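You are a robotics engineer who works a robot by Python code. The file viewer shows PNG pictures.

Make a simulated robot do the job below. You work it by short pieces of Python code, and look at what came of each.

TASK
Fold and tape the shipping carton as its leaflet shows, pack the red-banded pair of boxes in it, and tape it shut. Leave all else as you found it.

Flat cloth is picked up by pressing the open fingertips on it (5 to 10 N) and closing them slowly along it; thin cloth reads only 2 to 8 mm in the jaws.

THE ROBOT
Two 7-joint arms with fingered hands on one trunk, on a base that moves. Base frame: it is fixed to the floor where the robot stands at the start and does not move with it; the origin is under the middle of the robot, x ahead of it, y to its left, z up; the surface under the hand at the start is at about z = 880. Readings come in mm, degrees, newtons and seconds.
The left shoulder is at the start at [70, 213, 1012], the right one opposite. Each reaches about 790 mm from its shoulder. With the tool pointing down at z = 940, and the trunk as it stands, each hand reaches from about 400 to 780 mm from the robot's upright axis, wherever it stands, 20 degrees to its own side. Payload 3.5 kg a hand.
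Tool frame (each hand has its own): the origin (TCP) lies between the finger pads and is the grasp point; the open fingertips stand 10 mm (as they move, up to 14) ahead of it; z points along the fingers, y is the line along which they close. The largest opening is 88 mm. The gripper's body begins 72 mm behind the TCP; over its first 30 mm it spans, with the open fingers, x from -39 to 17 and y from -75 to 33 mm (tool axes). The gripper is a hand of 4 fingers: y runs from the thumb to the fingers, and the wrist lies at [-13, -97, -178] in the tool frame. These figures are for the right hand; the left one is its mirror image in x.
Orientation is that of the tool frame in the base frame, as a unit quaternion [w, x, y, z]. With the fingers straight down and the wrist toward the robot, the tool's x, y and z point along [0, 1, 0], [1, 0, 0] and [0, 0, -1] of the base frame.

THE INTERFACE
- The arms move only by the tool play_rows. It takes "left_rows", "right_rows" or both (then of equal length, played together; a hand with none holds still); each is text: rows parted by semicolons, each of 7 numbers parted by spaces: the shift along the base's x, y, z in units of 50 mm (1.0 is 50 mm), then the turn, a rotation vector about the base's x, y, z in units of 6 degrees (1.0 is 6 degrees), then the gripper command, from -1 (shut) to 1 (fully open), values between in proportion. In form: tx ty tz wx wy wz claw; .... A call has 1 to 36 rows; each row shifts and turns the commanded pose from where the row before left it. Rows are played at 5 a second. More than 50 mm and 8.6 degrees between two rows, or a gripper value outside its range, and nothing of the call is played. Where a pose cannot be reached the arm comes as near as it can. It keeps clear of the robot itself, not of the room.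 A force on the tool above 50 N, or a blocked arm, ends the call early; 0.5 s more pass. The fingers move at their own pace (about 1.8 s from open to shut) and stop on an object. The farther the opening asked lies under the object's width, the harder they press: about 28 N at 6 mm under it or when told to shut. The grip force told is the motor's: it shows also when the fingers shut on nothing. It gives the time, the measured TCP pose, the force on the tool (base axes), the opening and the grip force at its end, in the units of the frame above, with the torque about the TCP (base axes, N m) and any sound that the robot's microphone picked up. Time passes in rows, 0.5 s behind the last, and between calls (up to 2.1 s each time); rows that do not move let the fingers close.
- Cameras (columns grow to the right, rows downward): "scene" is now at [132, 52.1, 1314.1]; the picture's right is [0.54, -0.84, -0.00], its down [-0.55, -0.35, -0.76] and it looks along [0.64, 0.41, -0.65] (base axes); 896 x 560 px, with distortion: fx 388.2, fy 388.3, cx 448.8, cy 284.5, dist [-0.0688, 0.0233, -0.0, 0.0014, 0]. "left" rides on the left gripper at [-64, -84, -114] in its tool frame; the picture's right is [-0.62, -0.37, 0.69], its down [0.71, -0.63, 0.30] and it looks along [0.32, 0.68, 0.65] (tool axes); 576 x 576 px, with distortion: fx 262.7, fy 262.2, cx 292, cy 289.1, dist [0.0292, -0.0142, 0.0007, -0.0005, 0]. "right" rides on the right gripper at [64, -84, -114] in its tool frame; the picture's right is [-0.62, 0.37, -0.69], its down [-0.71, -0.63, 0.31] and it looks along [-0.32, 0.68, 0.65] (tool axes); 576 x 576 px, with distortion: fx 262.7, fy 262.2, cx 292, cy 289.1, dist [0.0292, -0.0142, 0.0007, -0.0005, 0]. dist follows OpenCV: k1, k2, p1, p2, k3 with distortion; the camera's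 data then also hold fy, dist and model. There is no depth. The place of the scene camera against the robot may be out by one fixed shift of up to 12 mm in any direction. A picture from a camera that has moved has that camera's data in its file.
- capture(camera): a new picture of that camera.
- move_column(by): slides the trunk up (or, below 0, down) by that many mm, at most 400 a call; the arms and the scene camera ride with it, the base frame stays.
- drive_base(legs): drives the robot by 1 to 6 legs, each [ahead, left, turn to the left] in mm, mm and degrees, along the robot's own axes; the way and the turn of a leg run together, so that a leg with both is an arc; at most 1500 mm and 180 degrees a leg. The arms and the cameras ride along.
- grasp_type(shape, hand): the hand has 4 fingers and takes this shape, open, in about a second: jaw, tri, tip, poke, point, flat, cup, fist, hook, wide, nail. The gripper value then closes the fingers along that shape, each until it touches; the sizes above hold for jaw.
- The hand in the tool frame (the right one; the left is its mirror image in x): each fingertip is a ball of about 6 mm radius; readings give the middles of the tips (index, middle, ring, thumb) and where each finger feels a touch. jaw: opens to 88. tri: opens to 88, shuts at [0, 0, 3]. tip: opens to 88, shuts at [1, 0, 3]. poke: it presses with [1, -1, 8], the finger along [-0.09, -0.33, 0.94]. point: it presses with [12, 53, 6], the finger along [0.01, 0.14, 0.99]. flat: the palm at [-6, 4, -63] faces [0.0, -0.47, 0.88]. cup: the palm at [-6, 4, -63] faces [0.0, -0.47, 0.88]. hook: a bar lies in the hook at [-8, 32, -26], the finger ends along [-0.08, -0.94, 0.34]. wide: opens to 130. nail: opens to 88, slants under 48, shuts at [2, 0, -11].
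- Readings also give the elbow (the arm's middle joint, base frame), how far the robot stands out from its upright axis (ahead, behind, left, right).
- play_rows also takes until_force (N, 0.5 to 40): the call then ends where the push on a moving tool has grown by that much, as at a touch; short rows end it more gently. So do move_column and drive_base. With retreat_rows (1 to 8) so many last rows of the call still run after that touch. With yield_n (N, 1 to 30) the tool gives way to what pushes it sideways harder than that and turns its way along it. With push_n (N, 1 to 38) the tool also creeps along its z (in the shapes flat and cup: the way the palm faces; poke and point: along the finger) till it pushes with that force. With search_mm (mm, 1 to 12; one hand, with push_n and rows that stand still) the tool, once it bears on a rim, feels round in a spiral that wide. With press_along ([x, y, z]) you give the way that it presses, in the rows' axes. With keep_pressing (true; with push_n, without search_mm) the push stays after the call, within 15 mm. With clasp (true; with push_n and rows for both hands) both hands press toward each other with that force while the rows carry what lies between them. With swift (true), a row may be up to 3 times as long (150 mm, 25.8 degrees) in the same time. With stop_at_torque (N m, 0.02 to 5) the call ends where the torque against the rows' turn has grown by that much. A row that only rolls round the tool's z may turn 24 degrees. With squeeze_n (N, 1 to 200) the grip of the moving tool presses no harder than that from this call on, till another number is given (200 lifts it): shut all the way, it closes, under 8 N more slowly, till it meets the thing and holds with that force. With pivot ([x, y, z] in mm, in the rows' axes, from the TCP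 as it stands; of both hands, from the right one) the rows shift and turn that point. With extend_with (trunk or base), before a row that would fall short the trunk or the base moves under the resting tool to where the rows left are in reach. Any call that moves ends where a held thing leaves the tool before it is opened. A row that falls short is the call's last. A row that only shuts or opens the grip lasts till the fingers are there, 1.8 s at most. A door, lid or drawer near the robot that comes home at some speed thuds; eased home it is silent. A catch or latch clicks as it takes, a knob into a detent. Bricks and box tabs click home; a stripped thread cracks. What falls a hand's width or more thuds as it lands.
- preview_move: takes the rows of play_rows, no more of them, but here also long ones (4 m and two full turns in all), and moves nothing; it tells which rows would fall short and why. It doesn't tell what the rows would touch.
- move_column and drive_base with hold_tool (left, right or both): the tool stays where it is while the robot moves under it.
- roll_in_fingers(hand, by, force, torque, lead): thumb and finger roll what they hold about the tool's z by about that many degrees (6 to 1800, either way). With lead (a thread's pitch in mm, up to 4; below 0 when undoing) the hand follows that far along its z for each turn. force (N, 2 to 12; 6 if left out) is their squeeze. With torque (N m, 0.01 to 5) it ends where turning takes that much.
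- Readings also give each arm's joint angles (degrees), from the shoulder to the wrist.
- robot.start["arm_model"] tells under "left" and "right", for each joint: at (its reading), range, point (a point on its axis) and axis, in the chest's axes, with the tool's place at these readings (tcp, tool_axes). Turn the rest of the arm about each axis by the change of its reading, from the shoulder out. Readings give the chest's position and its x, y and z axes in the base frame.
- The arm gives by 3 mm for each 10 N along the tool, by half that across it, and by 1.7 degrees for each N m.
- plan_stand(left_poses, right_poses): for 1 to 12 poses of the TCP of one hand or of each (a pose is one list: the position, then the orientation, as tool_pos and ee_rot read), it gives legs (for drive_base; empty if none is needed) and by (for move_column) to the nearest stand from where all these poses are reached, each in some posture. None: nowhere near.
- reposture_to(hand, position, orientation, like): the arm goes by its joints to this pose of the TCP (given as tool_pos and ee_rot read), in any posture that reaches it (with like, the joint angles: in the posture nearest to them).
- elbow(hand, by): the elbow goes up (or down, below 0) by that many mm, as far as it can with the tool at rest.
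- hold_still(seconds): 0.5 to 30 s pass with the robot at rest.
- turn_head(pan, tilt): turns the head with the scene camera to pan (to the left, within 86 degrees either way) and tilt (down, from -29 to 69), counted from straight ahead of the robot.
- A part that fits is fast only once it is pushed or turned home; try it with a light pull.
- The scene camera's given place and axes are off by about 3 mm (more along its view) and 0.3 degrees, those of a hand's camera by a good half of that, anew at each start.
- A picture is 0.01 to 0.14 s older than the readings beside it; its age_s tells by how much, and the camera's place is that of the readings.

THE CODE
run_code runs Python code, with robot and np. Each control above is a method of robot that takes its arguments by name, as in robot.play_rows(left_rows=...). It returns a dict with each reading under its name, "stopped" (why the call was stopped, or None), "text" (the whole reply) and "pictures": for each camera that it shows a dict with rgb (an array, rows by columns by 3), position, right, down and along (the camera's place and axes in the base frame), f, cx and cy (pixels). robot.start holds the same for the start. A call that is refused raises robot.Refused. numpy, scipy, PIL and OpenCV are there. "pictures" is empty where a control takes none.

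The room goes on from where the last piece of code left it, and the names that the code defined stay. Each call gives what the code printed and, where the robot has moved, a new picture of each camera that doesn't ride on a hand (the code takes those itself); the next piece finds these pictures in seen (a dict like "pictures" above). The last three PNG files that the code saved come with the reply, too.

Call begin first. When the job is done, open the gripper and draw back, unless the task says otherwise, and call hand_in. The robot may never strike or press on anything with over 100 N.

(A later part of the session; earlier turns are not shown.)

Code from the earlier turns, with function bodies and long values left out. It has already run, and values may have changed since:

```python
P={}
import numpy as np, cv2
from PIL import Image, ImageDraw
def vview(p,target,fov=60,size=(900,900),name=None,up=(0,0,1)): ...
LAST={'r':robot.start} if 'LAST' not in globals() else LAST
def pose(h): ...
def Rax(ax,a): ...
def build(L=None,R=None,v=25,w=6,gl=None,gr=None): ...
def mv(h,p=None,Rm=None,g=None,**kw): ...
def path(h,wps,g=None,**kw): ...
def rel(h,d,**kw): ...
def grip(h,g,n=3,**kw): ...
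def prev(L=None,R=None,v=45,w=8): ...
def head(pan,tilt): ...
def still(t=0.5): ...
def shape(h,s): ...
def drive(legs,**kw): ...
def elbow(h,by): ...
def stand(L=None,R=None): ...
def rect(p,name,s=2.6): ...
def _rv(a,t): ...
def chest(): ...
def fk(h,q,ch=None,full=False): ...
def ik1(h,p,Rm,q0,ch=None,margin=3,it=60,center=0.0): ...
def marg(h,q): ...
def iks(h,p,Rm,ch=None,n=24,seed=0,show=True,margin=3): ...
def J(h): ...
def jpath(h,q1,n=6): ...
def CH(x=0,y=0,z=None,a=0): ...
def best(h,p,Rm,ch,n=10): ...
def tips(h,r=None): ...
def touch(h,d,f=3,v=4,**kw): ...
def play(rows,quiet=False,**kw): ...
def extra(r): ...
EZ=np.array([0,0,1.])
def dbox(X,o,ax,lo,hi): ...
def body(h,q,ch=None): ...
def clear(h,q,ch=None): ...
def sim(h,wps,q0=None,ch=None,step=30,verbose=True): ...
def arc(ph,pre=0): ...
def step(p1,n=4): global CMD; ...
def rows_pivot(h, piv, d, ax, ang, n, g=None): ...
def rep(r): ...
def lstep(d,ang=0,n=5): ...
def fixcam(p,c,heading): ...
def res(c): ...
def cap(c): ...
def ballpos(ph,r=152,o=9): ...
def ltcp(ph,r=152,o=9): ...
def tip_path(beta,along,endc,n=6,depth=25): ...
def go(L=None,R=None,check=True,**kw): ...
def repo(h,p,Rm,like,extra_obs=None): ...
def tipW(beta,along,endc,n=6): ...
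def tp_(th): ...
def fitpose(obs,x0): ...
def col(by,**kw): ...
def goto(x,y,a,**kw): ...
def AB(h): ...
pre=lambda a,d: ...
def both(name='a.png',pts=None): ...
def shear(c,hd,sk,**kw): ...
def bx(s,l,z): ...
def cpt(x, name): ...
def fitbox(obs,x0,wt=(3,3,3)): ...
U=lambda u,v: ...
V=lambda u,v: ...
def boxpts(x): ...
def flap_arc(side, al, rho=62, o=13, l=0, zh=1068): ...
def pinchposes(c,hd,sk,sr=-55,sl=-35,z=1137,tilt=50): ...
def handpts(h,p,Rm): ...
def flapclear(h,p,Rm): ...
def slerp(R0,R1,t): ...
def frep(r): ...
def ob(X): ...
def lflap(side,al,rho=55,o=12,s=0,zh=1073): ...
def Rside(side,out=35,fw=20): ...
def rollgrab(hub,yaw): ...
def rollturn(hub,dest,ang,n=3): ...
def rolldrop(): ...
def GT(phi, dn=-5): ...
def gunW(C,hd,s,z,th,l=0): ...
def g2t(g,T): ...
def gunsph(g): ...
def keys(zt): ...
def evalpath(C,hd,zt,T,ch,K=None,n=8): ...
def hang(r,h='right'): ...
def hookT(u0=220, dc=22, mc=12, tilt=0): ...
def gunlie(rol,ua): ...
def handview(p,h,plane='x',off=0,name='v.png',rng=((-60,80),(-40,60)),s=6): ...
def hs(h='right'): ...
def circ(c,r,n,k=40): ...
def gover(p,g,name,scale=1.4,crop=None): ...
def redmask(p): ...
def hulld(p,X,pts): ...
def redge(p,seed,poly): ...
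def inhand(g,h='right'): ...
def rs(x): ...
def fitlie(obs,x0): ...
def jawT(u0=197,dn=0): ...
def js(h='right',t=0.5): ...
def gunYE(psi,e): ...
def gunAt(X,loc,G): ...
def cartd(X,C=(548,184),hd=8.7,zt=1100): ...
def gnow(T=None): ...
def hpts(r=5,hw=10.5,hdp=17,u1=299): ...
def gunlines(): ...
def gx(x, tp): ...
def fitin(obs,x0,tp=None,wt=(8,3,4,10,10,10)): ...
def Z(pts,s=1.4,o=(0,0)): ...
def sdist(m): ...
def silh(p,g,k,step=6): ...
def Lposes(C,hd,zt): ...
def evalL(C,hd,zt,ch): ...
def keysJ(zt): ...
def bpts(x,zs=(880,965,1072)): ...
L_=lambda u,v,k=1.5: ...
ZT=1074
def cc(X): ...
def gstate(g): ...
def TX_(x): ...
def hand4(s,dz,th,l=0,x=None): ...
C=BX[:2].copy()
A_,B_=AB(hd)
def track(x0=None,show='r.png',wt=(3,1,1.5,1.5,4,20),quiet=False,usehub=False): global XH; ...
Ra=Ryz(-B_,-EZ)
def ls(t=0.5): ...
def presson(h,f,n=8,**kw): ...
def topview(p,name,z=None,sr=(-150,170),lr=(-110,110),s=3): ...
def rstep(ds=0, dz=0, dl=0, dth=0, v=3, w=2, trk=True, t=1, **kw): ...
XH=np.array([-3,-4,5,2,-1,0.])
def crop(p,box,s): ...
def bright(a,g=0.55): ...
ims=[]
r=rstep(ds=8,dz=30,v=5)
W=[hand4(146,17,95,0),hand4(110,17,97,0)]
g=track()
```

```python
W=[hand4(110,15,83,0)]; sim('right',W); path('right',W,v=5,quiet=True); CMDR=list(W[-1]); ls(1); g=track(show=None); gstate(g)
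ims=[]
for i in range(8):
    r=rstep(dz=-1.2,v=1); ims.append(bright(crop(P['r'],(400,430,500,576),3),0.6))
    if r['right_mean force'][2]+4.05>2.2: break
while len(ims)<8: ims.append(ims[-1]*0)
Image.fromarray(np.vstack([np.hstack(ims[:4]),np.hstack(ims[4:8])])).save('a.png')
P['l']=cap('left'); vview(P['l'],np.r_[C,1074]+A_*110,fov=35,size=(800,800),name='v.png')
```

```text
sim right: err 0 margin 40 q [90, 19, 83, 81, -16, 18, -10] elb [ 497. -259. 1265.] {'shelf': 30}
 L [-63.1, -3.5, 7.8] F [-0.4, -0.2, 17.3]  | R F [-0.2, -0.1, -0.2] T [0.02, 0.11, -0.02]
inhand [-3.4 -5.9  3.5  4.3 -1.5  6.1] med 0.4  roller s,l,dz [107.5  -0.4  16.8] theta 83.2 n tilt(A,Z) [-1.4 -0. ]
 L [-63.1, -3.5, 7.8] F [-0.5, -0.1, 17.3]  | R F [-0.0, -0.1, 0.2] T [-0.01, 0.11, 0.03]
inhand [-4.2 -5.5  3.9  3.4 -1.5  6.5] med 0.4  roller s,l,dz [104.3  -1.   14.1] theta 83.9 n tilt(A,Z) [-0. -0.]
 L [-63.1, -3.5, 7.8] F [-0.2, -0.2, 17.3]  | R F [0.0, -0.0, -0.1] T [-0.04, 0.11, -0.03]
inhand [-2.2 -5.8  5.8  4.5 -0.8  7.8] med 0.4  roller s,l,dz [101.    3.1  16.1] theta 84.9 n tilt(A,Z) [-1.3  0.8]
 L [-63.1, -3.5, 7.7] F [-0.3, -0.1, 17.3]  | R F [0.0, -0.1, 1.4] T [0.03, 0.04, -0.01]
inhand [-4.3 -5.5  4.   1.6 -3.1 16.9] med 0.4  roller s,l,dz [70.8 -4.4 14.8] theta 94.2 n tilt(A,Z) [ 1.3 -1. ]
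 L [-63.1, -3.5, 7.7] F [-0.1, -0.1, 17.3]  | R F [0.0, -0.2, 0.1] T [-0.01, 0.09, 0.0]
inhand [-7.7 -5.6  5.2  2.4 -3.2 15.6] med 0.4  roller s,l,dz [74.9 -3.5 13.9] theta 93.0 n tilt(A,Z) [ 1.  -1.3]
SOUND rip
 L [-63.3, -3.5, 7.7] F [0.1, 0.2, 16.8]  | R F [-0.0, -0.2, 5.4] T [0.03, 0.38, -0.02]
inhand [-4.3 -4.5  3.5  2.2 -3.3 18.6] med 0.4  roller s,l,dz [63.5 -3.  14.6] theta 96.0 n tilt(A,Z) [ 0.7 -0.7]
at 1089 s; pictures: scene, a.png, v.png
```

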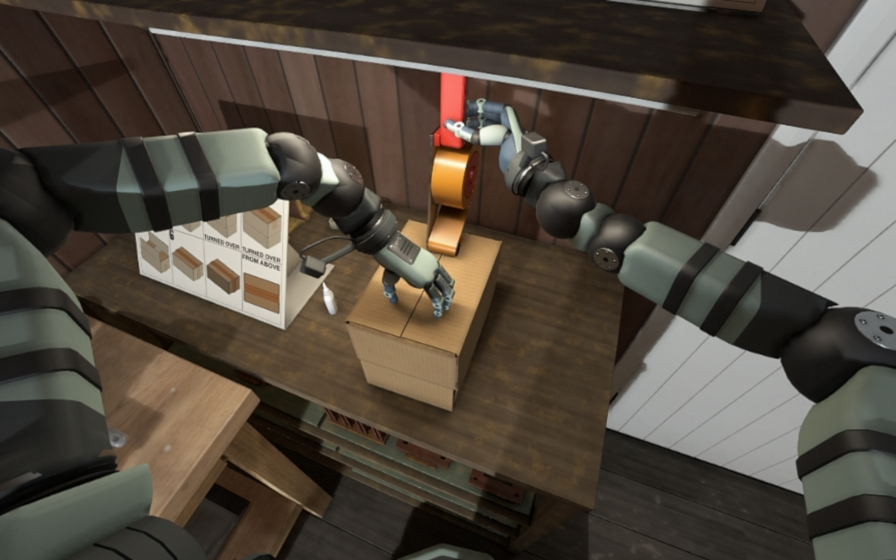

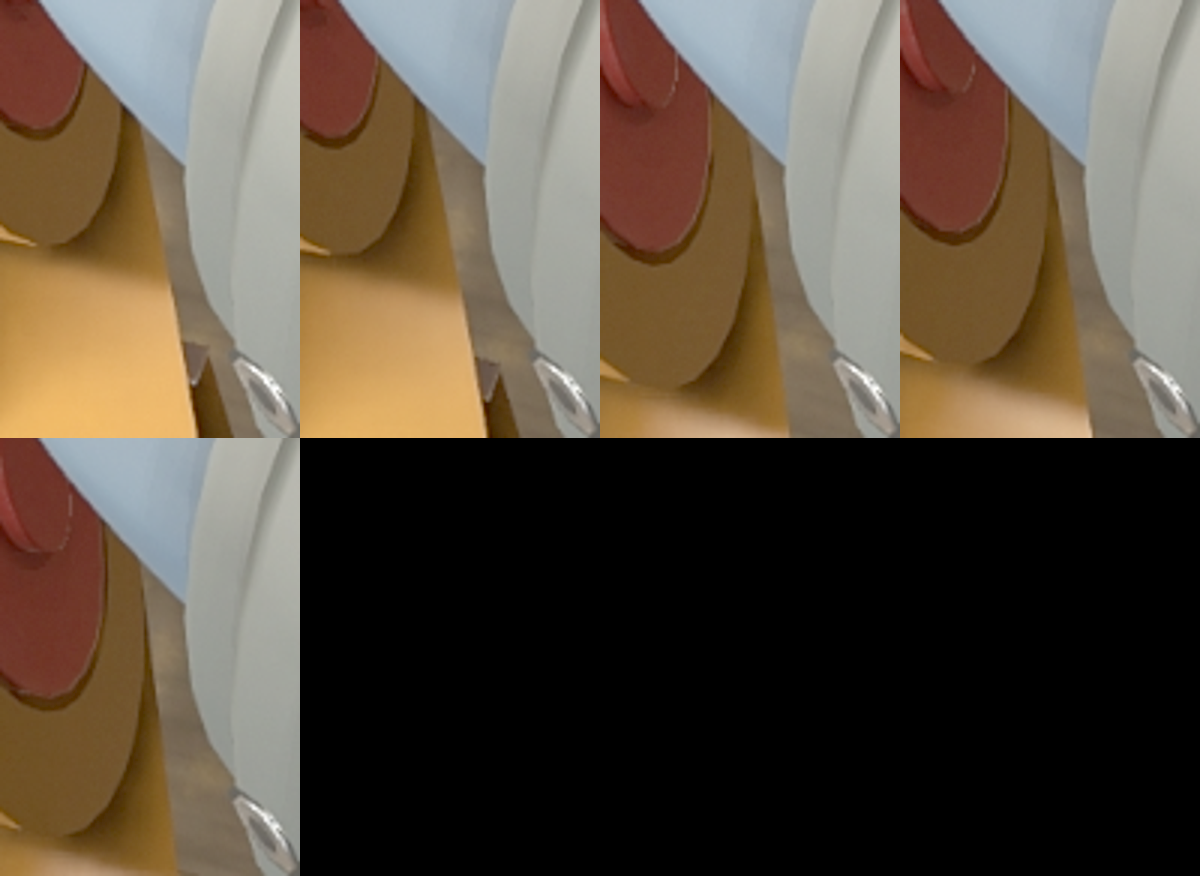

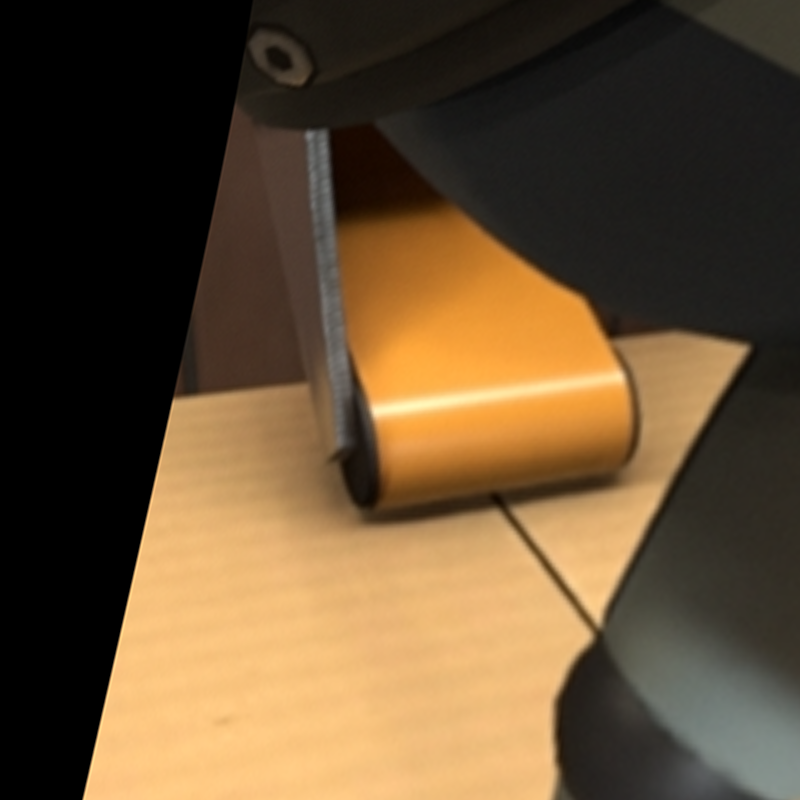

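```python
def pstep(ds=0,dz=0,dl=0,dth=0,f=6,along=(0,0,-1),n=None,trk=True,hold=2,**kw):
    n=n or max(2,int(np.ceil(max(abs(ds),abs(dz))/3)),int(np.ceil(abs(dth)/1.5)))
    d=(A_*ds+B_*dl+EZ*dz)/n/50; w=B_*dth/n/6
    rows=[list(d)+list(w)+[-1]]*n+[[0,0,0,0,0,0,-1]]*hold
    r=play({'right':rows},quiet=True,push_n=f,press_along=[float(x) for x in along],**kw)
    if r.get('sound'): print('SOUND',r['sound'],end=' ')
    r=ls(0.5)
    if trk: gstate(track(show=None))
    CMDR[:]=list(pose('right')); return r
print([k for k in LAST['r'] if 'sound' in k or 'heard' in k])
P['s']=cap('scene'); vview(P['s'],np.r_[C,1074]+A_*80,fov=20,size=(700,700),name='v0.png')
for i in range(4): r=pstep(ds=-20,f=5.5)
P['s']=cap('scene'); vview(P['s'],np.r_[C,1074]+A_*60,fov=20,size=(700,700),name='v.png'); gover(P['r'],gx(XH,pose('right')),'r.png')
```

```text
[]
 L [-63.1, -3.5, 7.6] F [-1.0, 0.2, 18.8]  | R F [0.2, 0.3, 5.8] T [0.0, 0.15, -0.03]
inhand [-7.1 -3.9  5.   3.7 -2.5  7.3] med 0.4  roller s,l,dz [83.2 -0.6 11.1] theta 84.7 n tilt(A,Z) [-0.6 -0.5]
 L [-63.0, -3.5, 7.6] F [-0.6, 0.0, 18.7]  | R F [0.8, 0.1, 6.5] T [0.05, 0.19, 0.04]
inhand [-4.8 -4.6  3.4  1.7 -3.2 12.5] med 0.4  roller s,l,dz [44.2 -3.9 11.4] theta 89.8 n tilt(A,Z) [ 1.3 -1. ]
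 L [-63.0, -3.5, 7.6] F [-0.6, -0.1, 18.6]  | R F [0.7, -0.2, 5.1] T [0.02, 0.18, -0.01]
inhand [-4.1 -5.3  2.9  2.  -3.  17.7] med 0.4  roller s,l,dz [ 7.2 -2.9 15.1] theta 94.9 n tilt(A,Z) [ 0.8 -0.6]
 L [-63.0, -3.5, 7.6] F [-0.8, 0.1, 18.9]  | R F [0.8, -0.3, 5.6] T [0.02, 0.13, 0.02]
inhand [-4.6 -3.3  4.   2.2 -3.2 15.1] med 0.7  roller s,l,dz [-2.5 -3.5 15.2] theta 92.3 n tilt(A,Z) [ 0.7 -0.9]
at 1100 s; pictures: scene, v0.png, v.png, r.png
```

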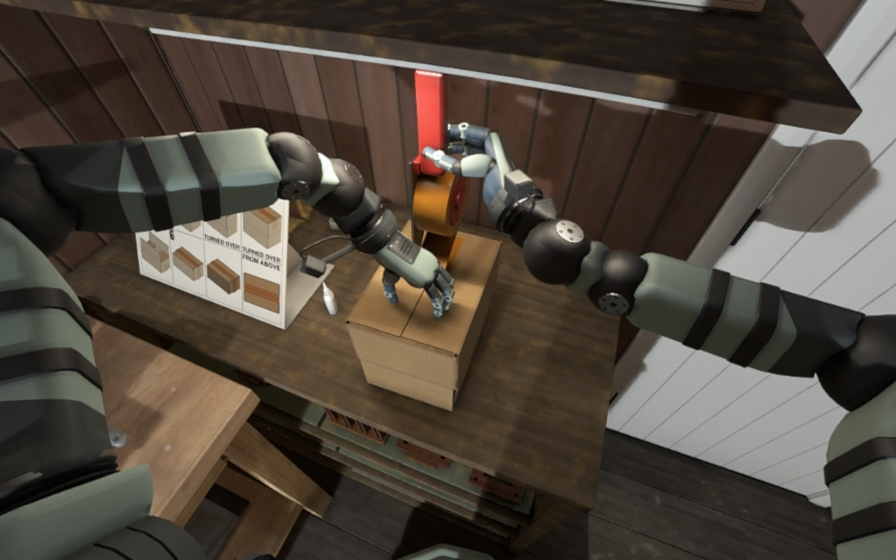

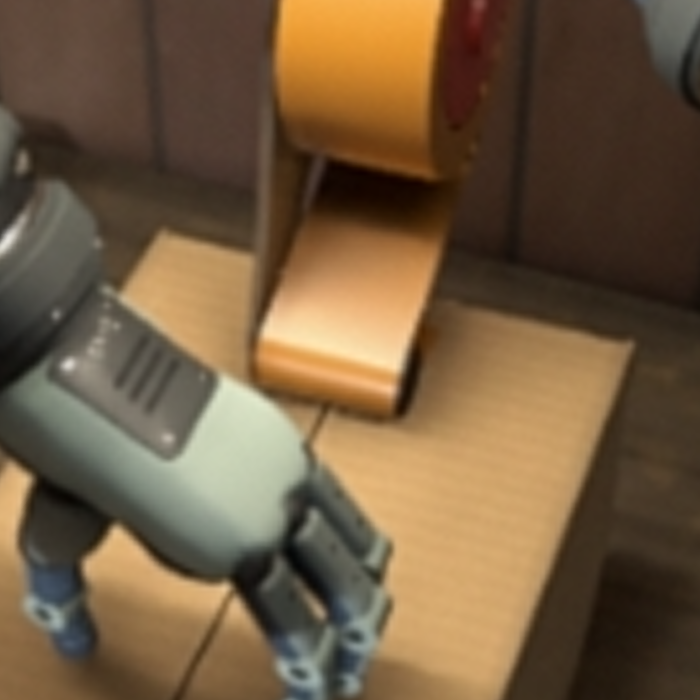

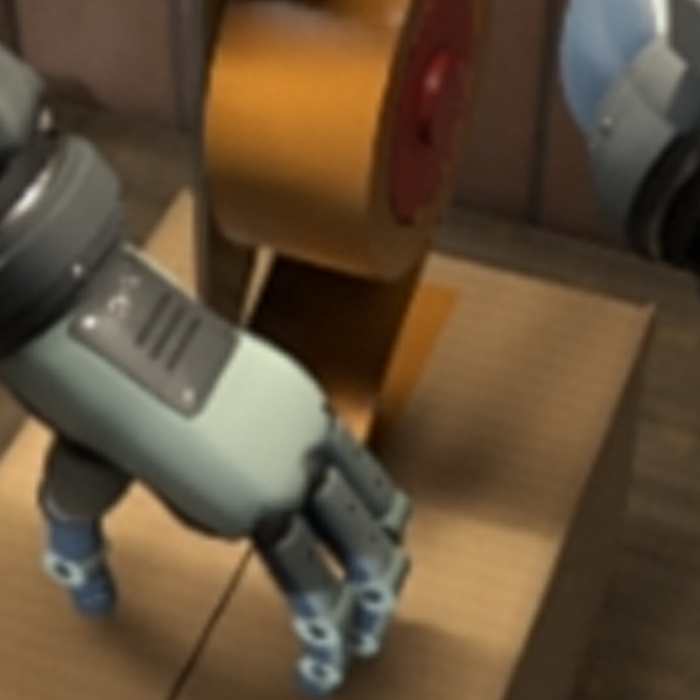

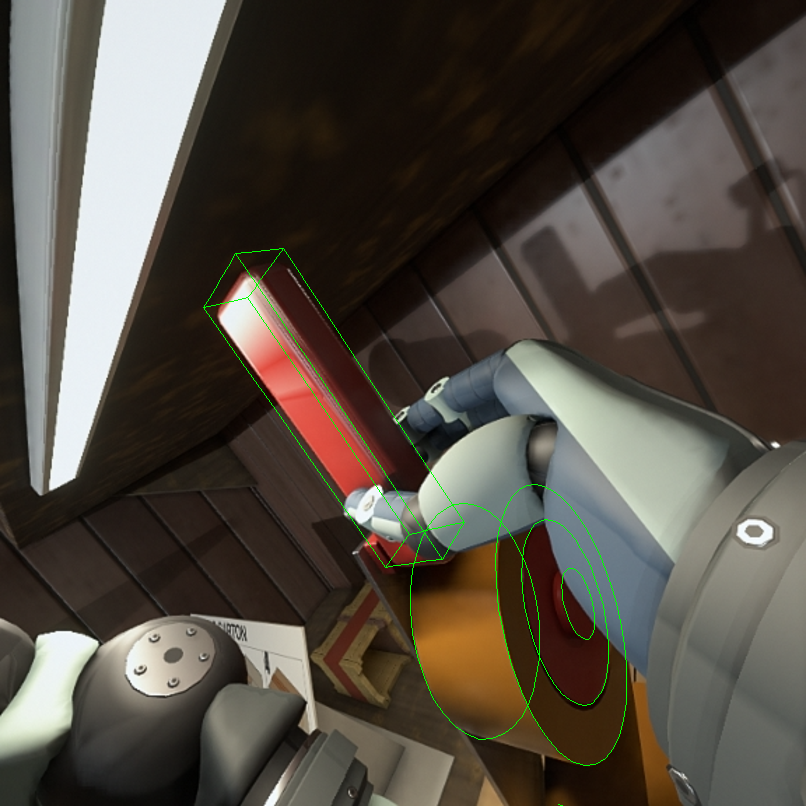

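```python
def cw(s,l,dz): return np.r_[C,ZT]+A_*s+B_*l+EZ*dz
Rb=Rax(A_,-25)@Ra; Rc=Rax(A_,-45)@Ra
W=[(cw(-72,-3,24),Ra),(cw(-85,60,28),Ra),(cw(-70,140,35),Rb),(cw(20,135,30),Rc)]
sim('left',W); path('left',W[:1],v=6,quiet=True); ls(); path('left',W[1:],v=15,g=-0.7,quiet=True); r=ls(1); g=track(show=None); gstate(g)
P['l']=cap('left'); vview(P['l'],cw(0,0,25),fov=55,size=(1000,800),name='v.png')
P['s']=cap('scene'); topview(P['s'],'a.png',1076)
```

```text
sim left: err 0 margin 3 q [81, 31, 78, 13, 3, -112, -109] elb [ 312.  337. 1215.] {'shelf': 54, 'leaflet': 0}
 L [-72.6, -1.4, 17.9] F [0.0, -0.2, 0.1]  | R F [0.8, 0.1, 6.1] T [0.01, 0.17, 0.0]
Traceback (most recent call last):
  File "code162", line 4, in <module>
    sim('left',W); path('left',W[:1],v=6,quiet=True); ls(); path('left',W[1:],v=15,g=-0.7,quiet=True); r=ls(1); g=track(show=None); gstate(g)
                                                            ~~~~^^^^^^^^^^^^^^^^^^^^^^^^^^^^^^^^^^^^^
  File "code51", line 13, in go
    if bad: raise RuntimeError(f'{h} clearance {bad}')
            ^^^^^^^^^^^^^^^^^^^^^^^^^^^^^^^^^^^^^^^^^^
RuntimeError: left clearance {'leaflet': 0}
at 1101 s; pictures: scene
```

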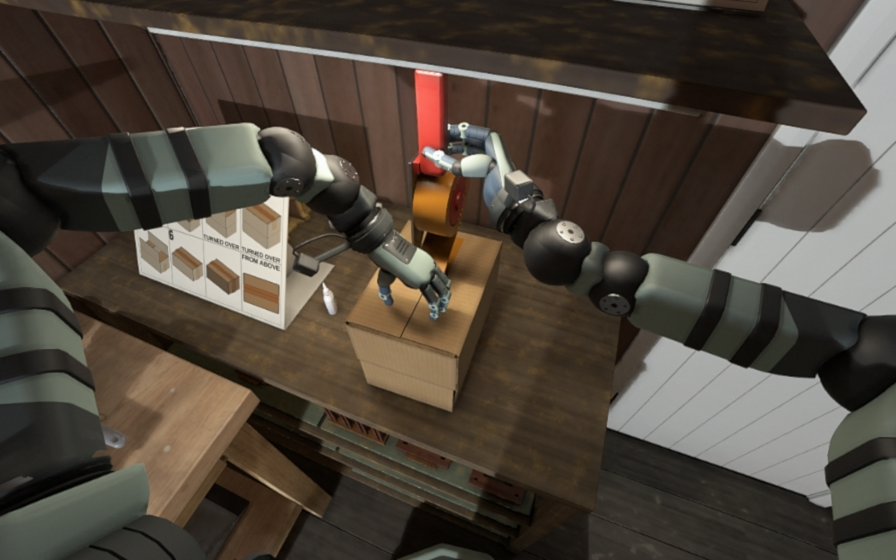

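```python
Rc=Rax(A_,-33)@Ra
W=[(cw(-85,60,28),Ra),(cw(-70,95,30),Rb),(cw(-10,92,28),Rc)]
sim('left',W); path('left',W,v=15,g=-0.7,quiet=True); r=ls(1); g=track(show=None); gstate(g)
P['l']=cap('left'); vview(P['l'],cw(0,0,25),fov=60,size=(1000,800),name='v.png')
P['s']=cap('scene'); _=topview(P['s'],'a.png',1076)
```

```text
sim left: err 0 margin 34 q [101, 50, 60, 64, 11, -81, -116] elb [ 242.  402. 1288.] {'shelf': 58, 'leaflet': 47}
 L [-9.6, 94.8, 24.8] F [0.2, 0.0, -0.2]  | R F [0.5, 0.1, 6.2] T [0.02, 0.25, 0.0]
inhand [-5.2 -5.1  4.7  2.2 -2.7 16.1] med 0.8  roller s,l,dz [-7.   0.5 12.8] theta 93.5 n tilt(A,Z) [ 0.7 -0.3]
at 1106 s; pictures: scene, v.png, a.png
```

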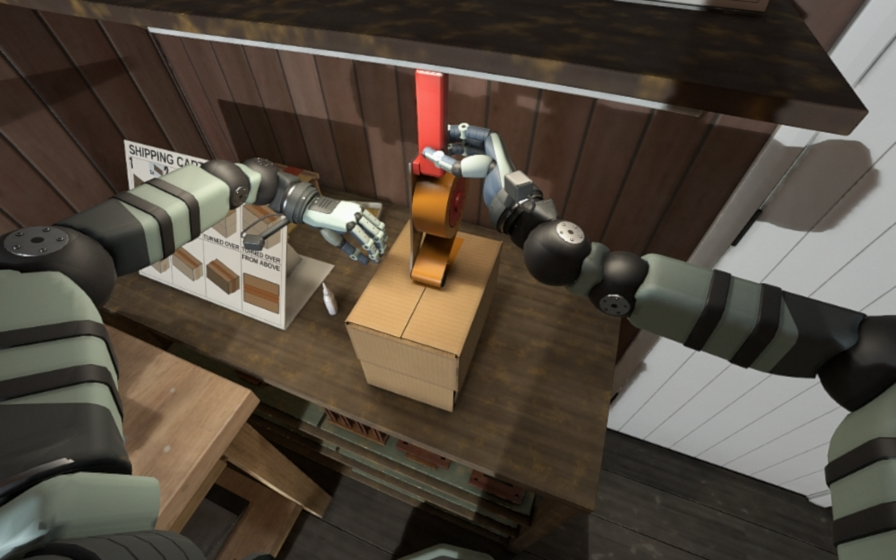

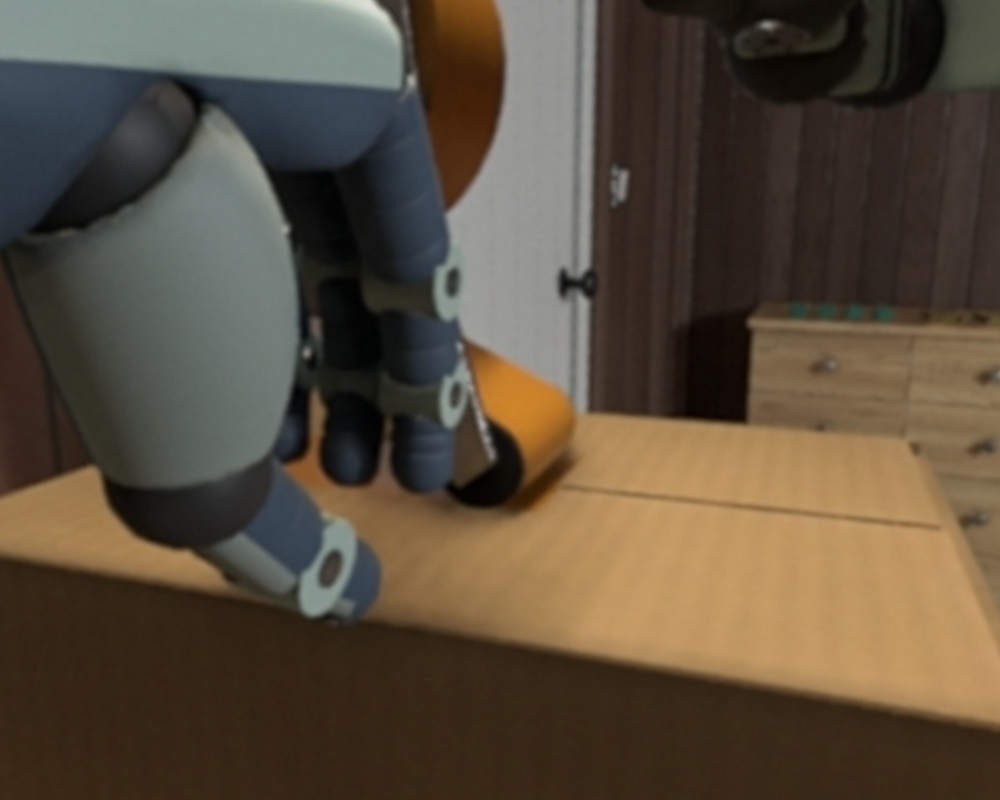

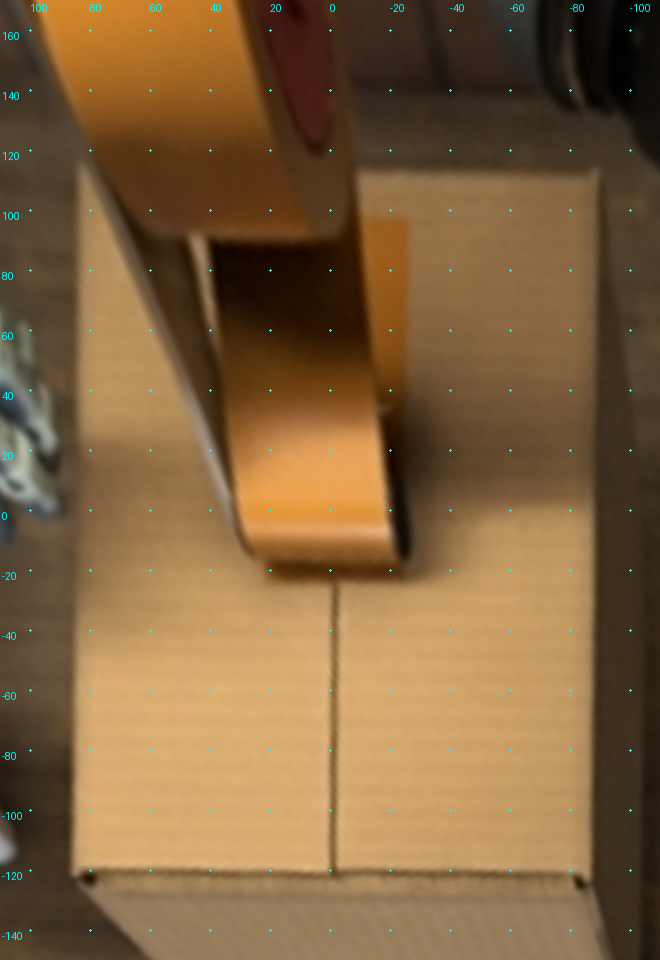

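```python
r=pstep(ds=-10,dth=-6,f=2.5,n=8); r=pstep(ds=-40,dth=-5,f=2.5); r=pstep(ds=-25,dth=0,f=2.5); r=pstep(ds=-25,dth=0,f=2.5)
P['l']=cap('left'); vview(P['l'],cw(-40,0,20),fov=45,size=(1000,700),name='v.png')
P['s']=cap('scene'); _=topview(P['s'],'a.png',1076)
```

```text
L [-9.2, 94.9, 24.5] F [0.2, 0.3, 0.1]  | R F [0.2, 0.6, 2.7] T [-0.02, 0.05, -0.01]
inhand [-7.8 -4.6  6.4  2.6 -2.8  2.9] med 0.7  roller s,l,dz [52.3 -0.1 12.3] theta 74.4 n tilt(A,Z) [ 0.8 -0.8]
 L [-9.5, 94.8, 24.5] F [0.2, 0.1, -0.5]  | R F [-0.2, -0.3, 3.1] T [0.01, 0.1, 0.01]
inhand [-7.1 -4.7  5.8  1.9 -2.7 12.9] med 0.9  roller s,l,dz [-5.2  1.5 10.1] theta 79.4 n tilt(A,Z) [ 1.2 -0.3]
 L [-9.7, 94.7, 24.8] F [-0.5, -0.2, 0.2]  | R F [0.2, -0.1, 5.5] T [0.05, -0.02, 0.0]
inhand [-4.9 -5.3  6.7  1.2 -2.7  8.4] med 0.8  roller s,l,dz [-15.    1.   13.5] theta 74.4 n tilt(A,Z) [ 2.1 -0.1]
 L [-9.6, 94.8, 24.6] F [0.0, 0.1, -0.0]  | R F [-0.2, 0.5, 5.7] T [0.02, -0.08, 0.01]
inhand [-2.2 -3.6  6.1  1.5 -3.4  2.2] med 0.6  roller s,l,dz [-19.5  -1.8  15.1] theta 68.4 n tilt(A,Z) [ 2.2 -0.9]
at 1119 s; pictures: scene, v.png, a.png
```

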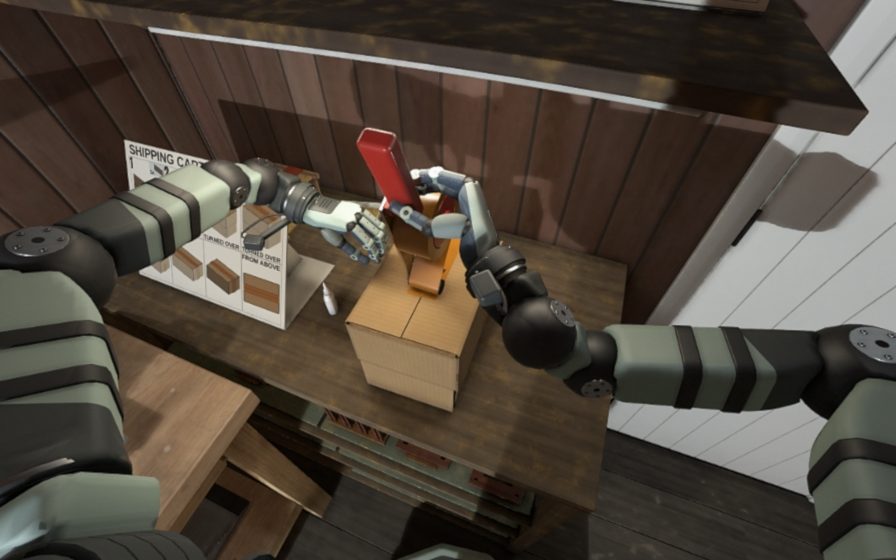

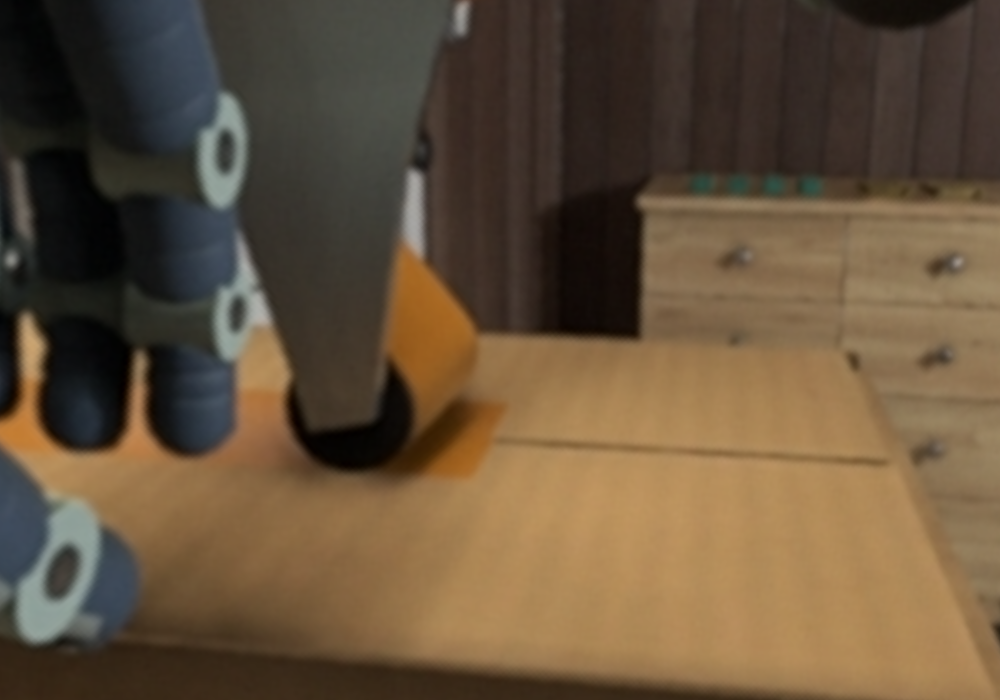

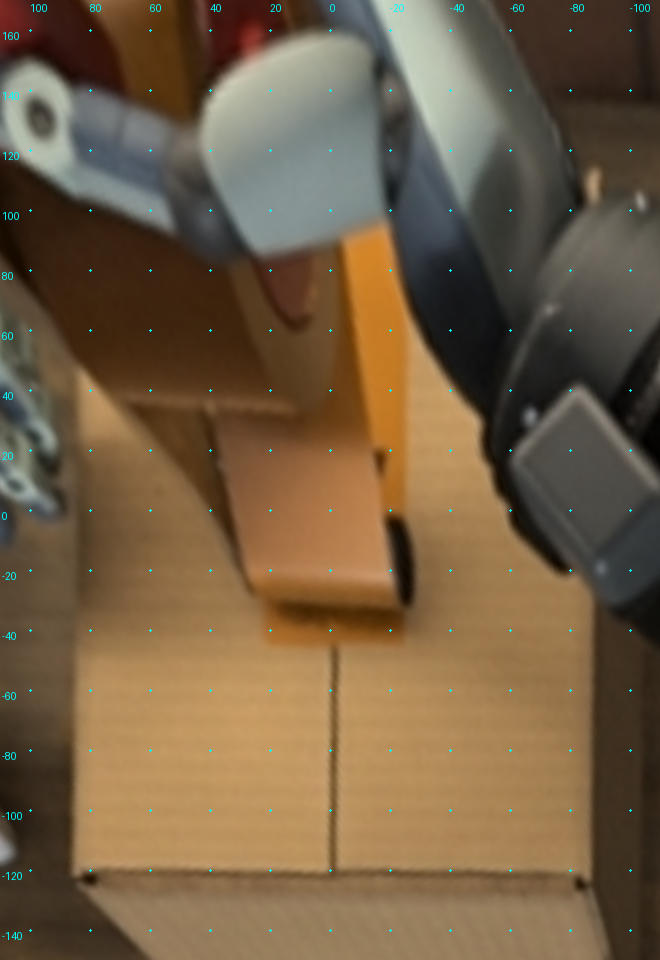

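```python
def Fz(r): return r['right_mean force'][2]+4.05
def setF(f,k=1.0,n=6,tol=0.3):
    for i in range(n):
        r=still(0.7); e=Fz(r)-f
        if abs(e)<tol: break
        CMDR[0]=CMDR[0]+EZ*np.clip(e*k,-3,4); mv('right',CMDR[0],CMDR[1],v=2,quiet=True)
    print('Fz',round(Fz(r),1),'after',i)
def lookend(name=None):
    P['l']=cap('left'); a=topview(P['l'],name,1076,sr=(-135,10),lr=(-60,60),s=3); return a
r=mv('right',*hand4(-20,14,56,0,x=np.r_[XH[:5],6]),v=4,w=2,quiet=True); CMDR[:]=list(pose('right')); ls(1); gstate(track(show=None))
setF(1.5,k=2.5); gstate(track(show=None)); ims=[lookend()]
for i in range(3): r=rstep(ds=-15,v=3)
ims.append(lookend())
r=rstep(ds=30,v=4); ims.append(lookend())
Image.fromarray(np.hstack(ims)).save('a.png')
```

```text
L [-9.4, 94.8, 24.6] F [0.3, -0.1, -0.1]  | R F [0.4, -0.2, 2.9] T [0.01, -0.07, -0.04]
inhand [-2.4 -4.8  4.6  0.6 -5.3  5.1] med 0.5  roller s,l,dz [-17.5  -5.4  14.1] theta 55.1 n tilt(A,Z) [ 1.6 -0.8]
Fz 1.7 after 2
inhand [-1.2 -5.5  5.5  0.4 -4.6  9.3] med 0.5  roller s,l,dz [-30.9  -5.   14.6] theta 59.6 n tilt(A,Z) [ 1.7 -0.3]
 L [-9.3, 94.8, 24.5] F [-0.2, 0.3, -0.2]  | R F [0.1, 0.2, 0.2] T [0.01, 0.27, -0.04]
inhand [-0.6 -4.7  3.9  0.9 -4.5 10.1] med 0.5  roller s,l,dz [-49.8  -3.3  14.8] theta 59.8 n tilt(A,Z) [ 1.  -0.7]
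 L [-9.3, 94.9, 24.4] F [-0.2, 0.0, -0.0]  | R F [0.0, 0.1, 0.2] T [-0.01, 0.22, 0.02]
inhand [-0.9 -5.3  5.2  0.6 -5.2 10.6] med 0.5  roller s,l,dz [-69.4  -4.8  16.2] theta 61.2 n tilt(A,Z) [ 1.4 -1.1]
 L [-9.3, 94.9, 24.5] F [-0.2, -0.1, -0.2]  | R F [-0.0, -0.0, -0.2] T [-0.02, 0.22, -0.02]
inhand [-1.1 -5.8  4.8  0.6 -4.8  9.7] med 0.6  roller s,l,dz [-76.9  -4.8  15.2] theta 59.7 n tilt(A,Z) [ 1.3 -0.6]
 L [-9.4, 94.7, 24.3] F [0.0, 0.3, -0.0]  | R F [-0.1, -0.1, 1.9] T [-0.03, 0.06, -0.01]
inhand [-5.2 -4.1  4.   0.8 -6.   7.3] med 0.6  roller s,l,dz [-37.4 -10.3  14.5] theta 56.9 n tilt(A,Z) [ 2.5 -1.6]
at 1137 s; pictures: scene, a.png
```

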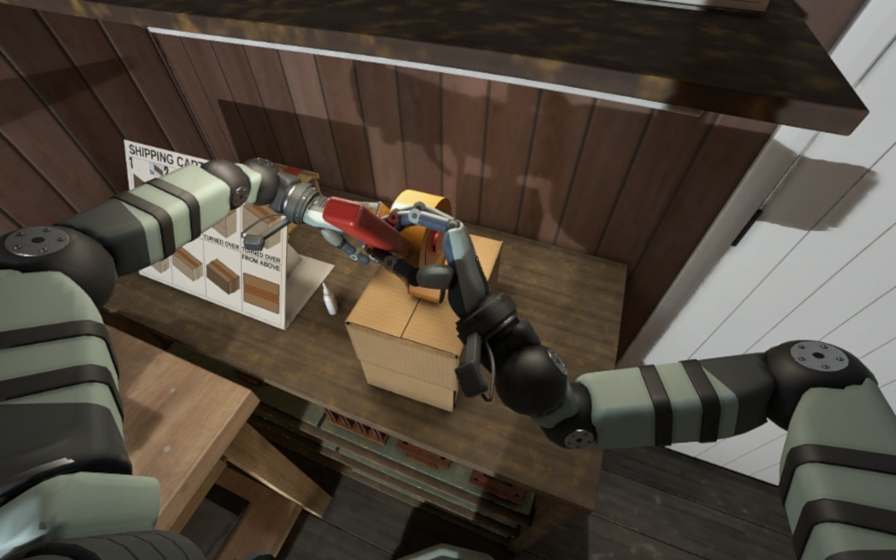

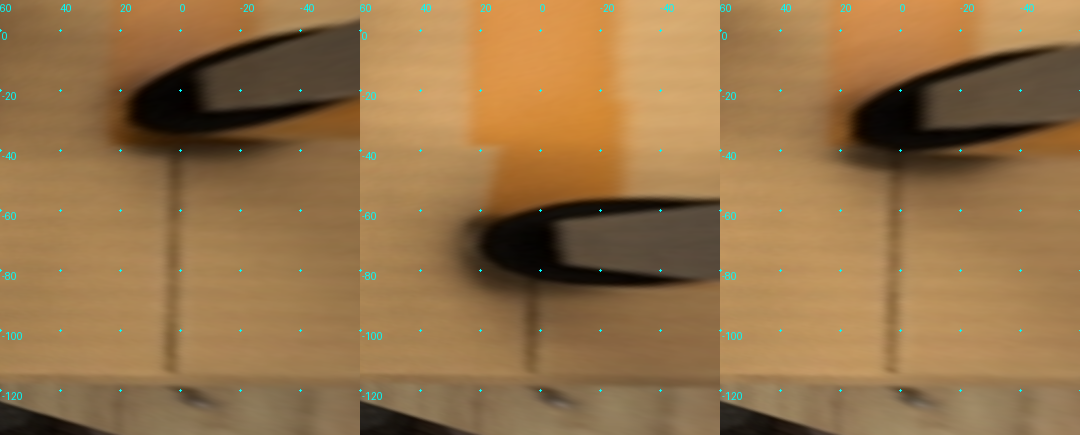

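```python
r=rstep(dz=6,v=3); x=XH.copy()
mv('right',*hand4(-55,16.5,58,1,x=x),v=4,w=2,quiet=True); CMDR[:]=list(pose('right')); ls(1); gstate(track(show=None))
ims=[lookend()]
for f_ in (1.5,2.5,3.2,4.0):
    r=play({'right':[[0,0,0,0,0,0,-1]]*14},quiet=True,push_n=f_,press_along=[0,0,-1.]); print('f',f_,r.get('sound')); ls(1); gstate(track(show=None)); 
    r=pstep(ds=-12,f=f_,n=8); ims.append(lookend())
    if cc(gx(XH,pose('right'))[0])[0]<-92: break
Image.fromarray(np.hstack(ims)).save('a.png')
```

```text
L [-9.5, 94.8, 24.5] F [0.2, -0.3, 0.0]  | R F [0.2, -0.2, 1.9] T [0.04, 0.14, -0.01]
inhand [-3.3 -4.3  4.4  1.1 -4.  13. ] med 0.6  roller s,l,dz [-58.3  -2.6  14.3] theta 63.2 n tilt(A,Z) [ 0.4 -0.5]
 L [-9.7, 94.7, 24.6] F [-0.1, -0.1, -0.2]  | R F [-0.7, -0.2, 4.1] T [0.03, 0.04, -0.04]
inhand [-2.9 -6.8  3.5  0.7 -6.2 15.9] med 0.5  roller s,l,dz [-66.8  -4.7  14.4] theta 61.3 n tilt(A,Z) [ 1.4 -1.3]
f 1.5 None
 L [-9.4, 94.8, 24.5] F [-0.1, 0.2, 0.1]  | R F [0.1, -0.0, 0.2] T [-0.01, 0.23, 0.0]
inhand [-2.2 -5.7  4.   1.  -5.3 14.8] med 0.6  roller s,l,dz [-63.1  -2.1  14.9] theta 60.4 n tilt(A,Z) [ 0.7 -0.7]
 L [-9.5, 94.9, 24.5] F [0.0, -0.3, -0.2]  | R F [-0.4, 0.1, 2.2] T [0.0, 0.15, 0.0]
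inhand [-4.  -4.3  4.3  0.7 -4.8 13.1] med 0.5  roller s,l,dz [-67.7   0.1  15.3] theta 58.6 n tilt(A,Z) [ 0.7 -0.1]
f 2.5 None
 L [-9.5, 94.7, 24.6] F [-0.4, -0.2, -0.2]  | R F [-0.2, -0.1, 2.9] T [0.0, 0.1, -0.03]
inhand [-2.8 -4.2  3.1  1.  -5.3 11.2] med 0.5  roller s,l,dz [-61.5  -3.3  15.6] theta 56.4 n tilt(A,Z) [ 1.  -0.7]
 L [-9.4, 94.7, 24.5] F [-0.2, 0.1, 0.2]  | R F [-0.1, 0.0, 2.4] T [0.01, 0.04, 0.02]
inhand [-5.4 -5.   4.1  0.4 -4.6  9.3] med 0.5  roller s,l,dz [-66.3   1.5  14.1] theta 54.5 n tilt(A,Z) [1.  0.2]
f 3.2 None
 L [-9.6, 94.7, 24.7] F [-0.1, -0.1, 0.2]  | R F [-0.3, 0.1, 4.0] T [-0.01, -0.05, 0.01]
inhand [-2.5 -4.9  4.6  1.  -5.2  9.7] med 0.5  roller s,l,dz [-67.2  -1.4  14.7] theta 54.8 n tilt(A,Z) [ 0.8 -0.5]
 L [-9.7, 94.7, 24.6] F [0.2, -0.2, -0.2]  | R F [-0.4, 0.1, 4.2] T [0.0, -0.13, -0.02]
inhand [-3.3 -4.5  5.1  0.9 -4.3  8.4] med 0.5  roller s,l,dz [-75.    2.1  14.7] theta 53.3 n tilt(A,Z) [0.4 0.2]
f 4.0 None
 L [-9.7, 94.7, 24.6] F [-0.1, -0.2, -0.1]  | R F [-0.4, -0.1, 5.2] T [-0.04, -0.19, 0.01]
inhand [-4.6 -3.6  5.4  0.8 -5.5  5.4] med 0.6  roller s,l,dz [-66.   -1.6  14.9] theta 50.3 n tilt(A,Z) [ 1.2 -0.6]
 L [-9.8, 94.7, 24.7] F [-0.2, -0.3, 0.4]  | R F [-0.8, -0.1, 5.4] T [-0.0, -0.23, -0.01]
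inhand [-4.3 -3.2  4.7  0.6 -5.1  2. ] med 0.5  roller s,l,dz [-66.8  -0.8  15.1] theta 46.8 n tilt(A,Z) [ 1.4 -0. ]
at 1169 s; pictures: scene, a.png
```

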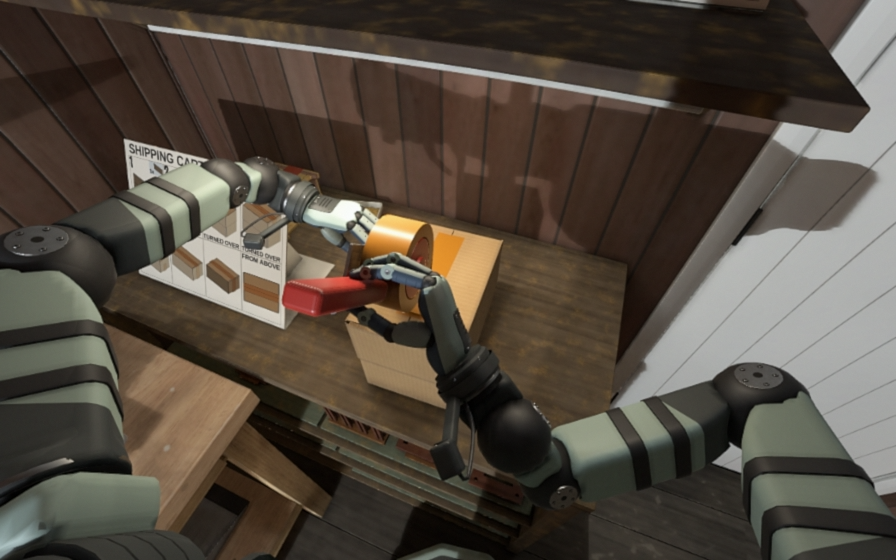

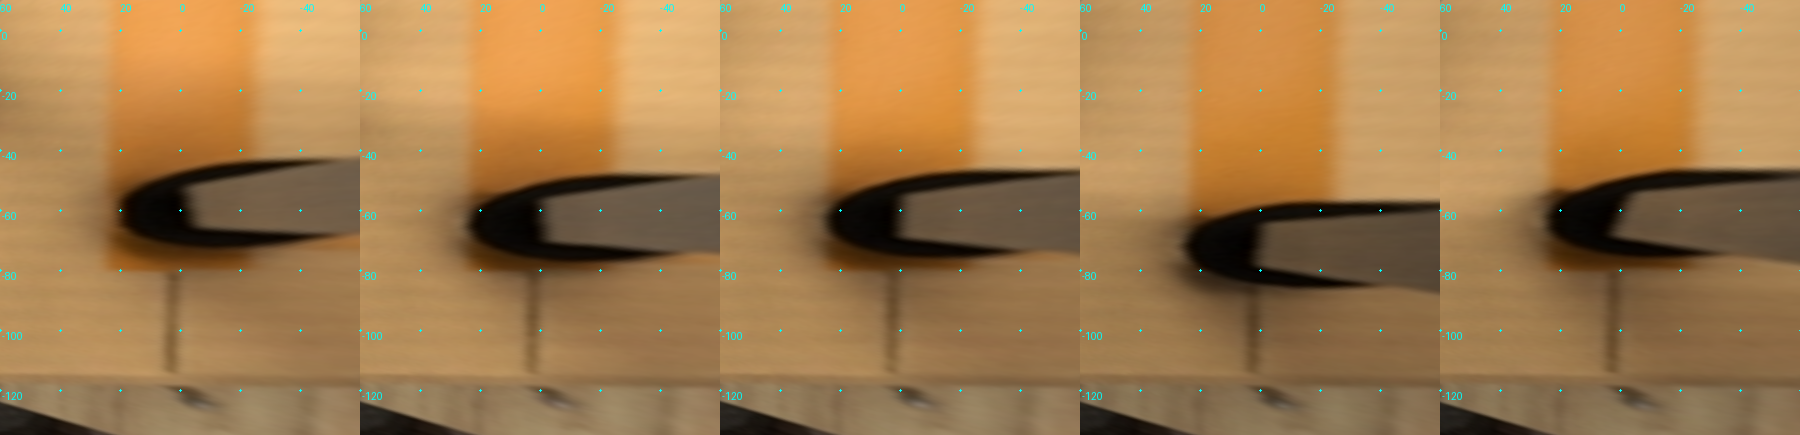

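```python
CMDR[:]=list(pose('right'))
for i in range(6):
    r=rstep(dth=-5,w=3,trk=False,t=0.7)
    if Fz(r)<0.4: break
r=rstep(dz=2,ds=-24,v=4); ims=[lookend()]; fs=[]
for i in range(9):
    r=rstep(dth=2.5,trk=(i%3==2)); fs.append(round(Fz(r),1)); ims.append(lookend())
    if Fz(r)>4.3: break
print(fs); ims=[im[150:] for im in ims]
while len(ims)<10: ims.append(ims[-1]*0)
Image.fromarray(np.vstack([np.hstack(ims[:5]),np.hstack(ims[5:10])])).save('a.png')
```

```text
L [-9.5, 94.7, 24.7] F [0.0, 0.1, -0.0]  | R F [0.1, 0.0, 3.5] T [0.01, -0.18, -0.01]
 L [-9.6, 94.8, 24.7] F [-0.2, 0.1, -0.2]  | R F [0.1, 0.1, 3.0] T [0.02, -0.06, 0.0]
 L [-9.4, 94.9, 24.5] F [-0.3, -0.0, -0.2]  | R F [0.2, -0.5, 0.3] T [-0.01, 0.27, -0.01]
 L [-9.2, 95.0, 24.4] F [-0.0, 0.1, -0.1]  | R F [-0.1, 0.0, 0.3] T [-0.02, 0.28, 0.0]
inhand [-2.3 -5.2  4.2  2.4 -6.6  8.6] med 0.7  roller s,l,dz [-67.6  -7.2  37.4] theta 37.9 n tilt(A,Z) [ 1.4 -2. ]
 L [-9.4, 94.8, 24.5] F [-0.0, -0.2, 0.3]  | R F [0.4, -0.1, -0.2] T [-0.01, 0.27, -0.02]
 L [-9.4, 94.8, 24.5] F [-0.1, 0.1, -0.1]  | R F [-0.1, -0.0, 1.7] T [-0.02, 0.09, 0.01]
 L [-9.5, 94.8, 24.5] F [0.2, -0.0, -0.0]  | R F [0.2, 0.3, 2.2] T [-0.01, 0.03, -0.03]
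inhand [-3.7 -4.1  5.   1.  -6.1 11.3] med 0.6  roller s,l,dz [-96.1  -3.5  13.8] theta 48.7 n tilt(A,Z) [ 1.4 -1.1]
 L [-9.4, 94.8, 24.6] F [0.0, -0.1, 0.1]  | R F [0.3, 0.0, 2.3] T [-0.05, 0.01, -0.01]
SOUND rip
 L [-9.8, 94.7, 24.6] F [-0.1, 0.4, -0.2]  | R F [-0.5, 0.2, 5.1] T [-0.04, -0.17, 0.01]
[-0.2, 1.7, 2.2, 2.3, 5.1]
at 1185 s; pictures: scene, a.png
```

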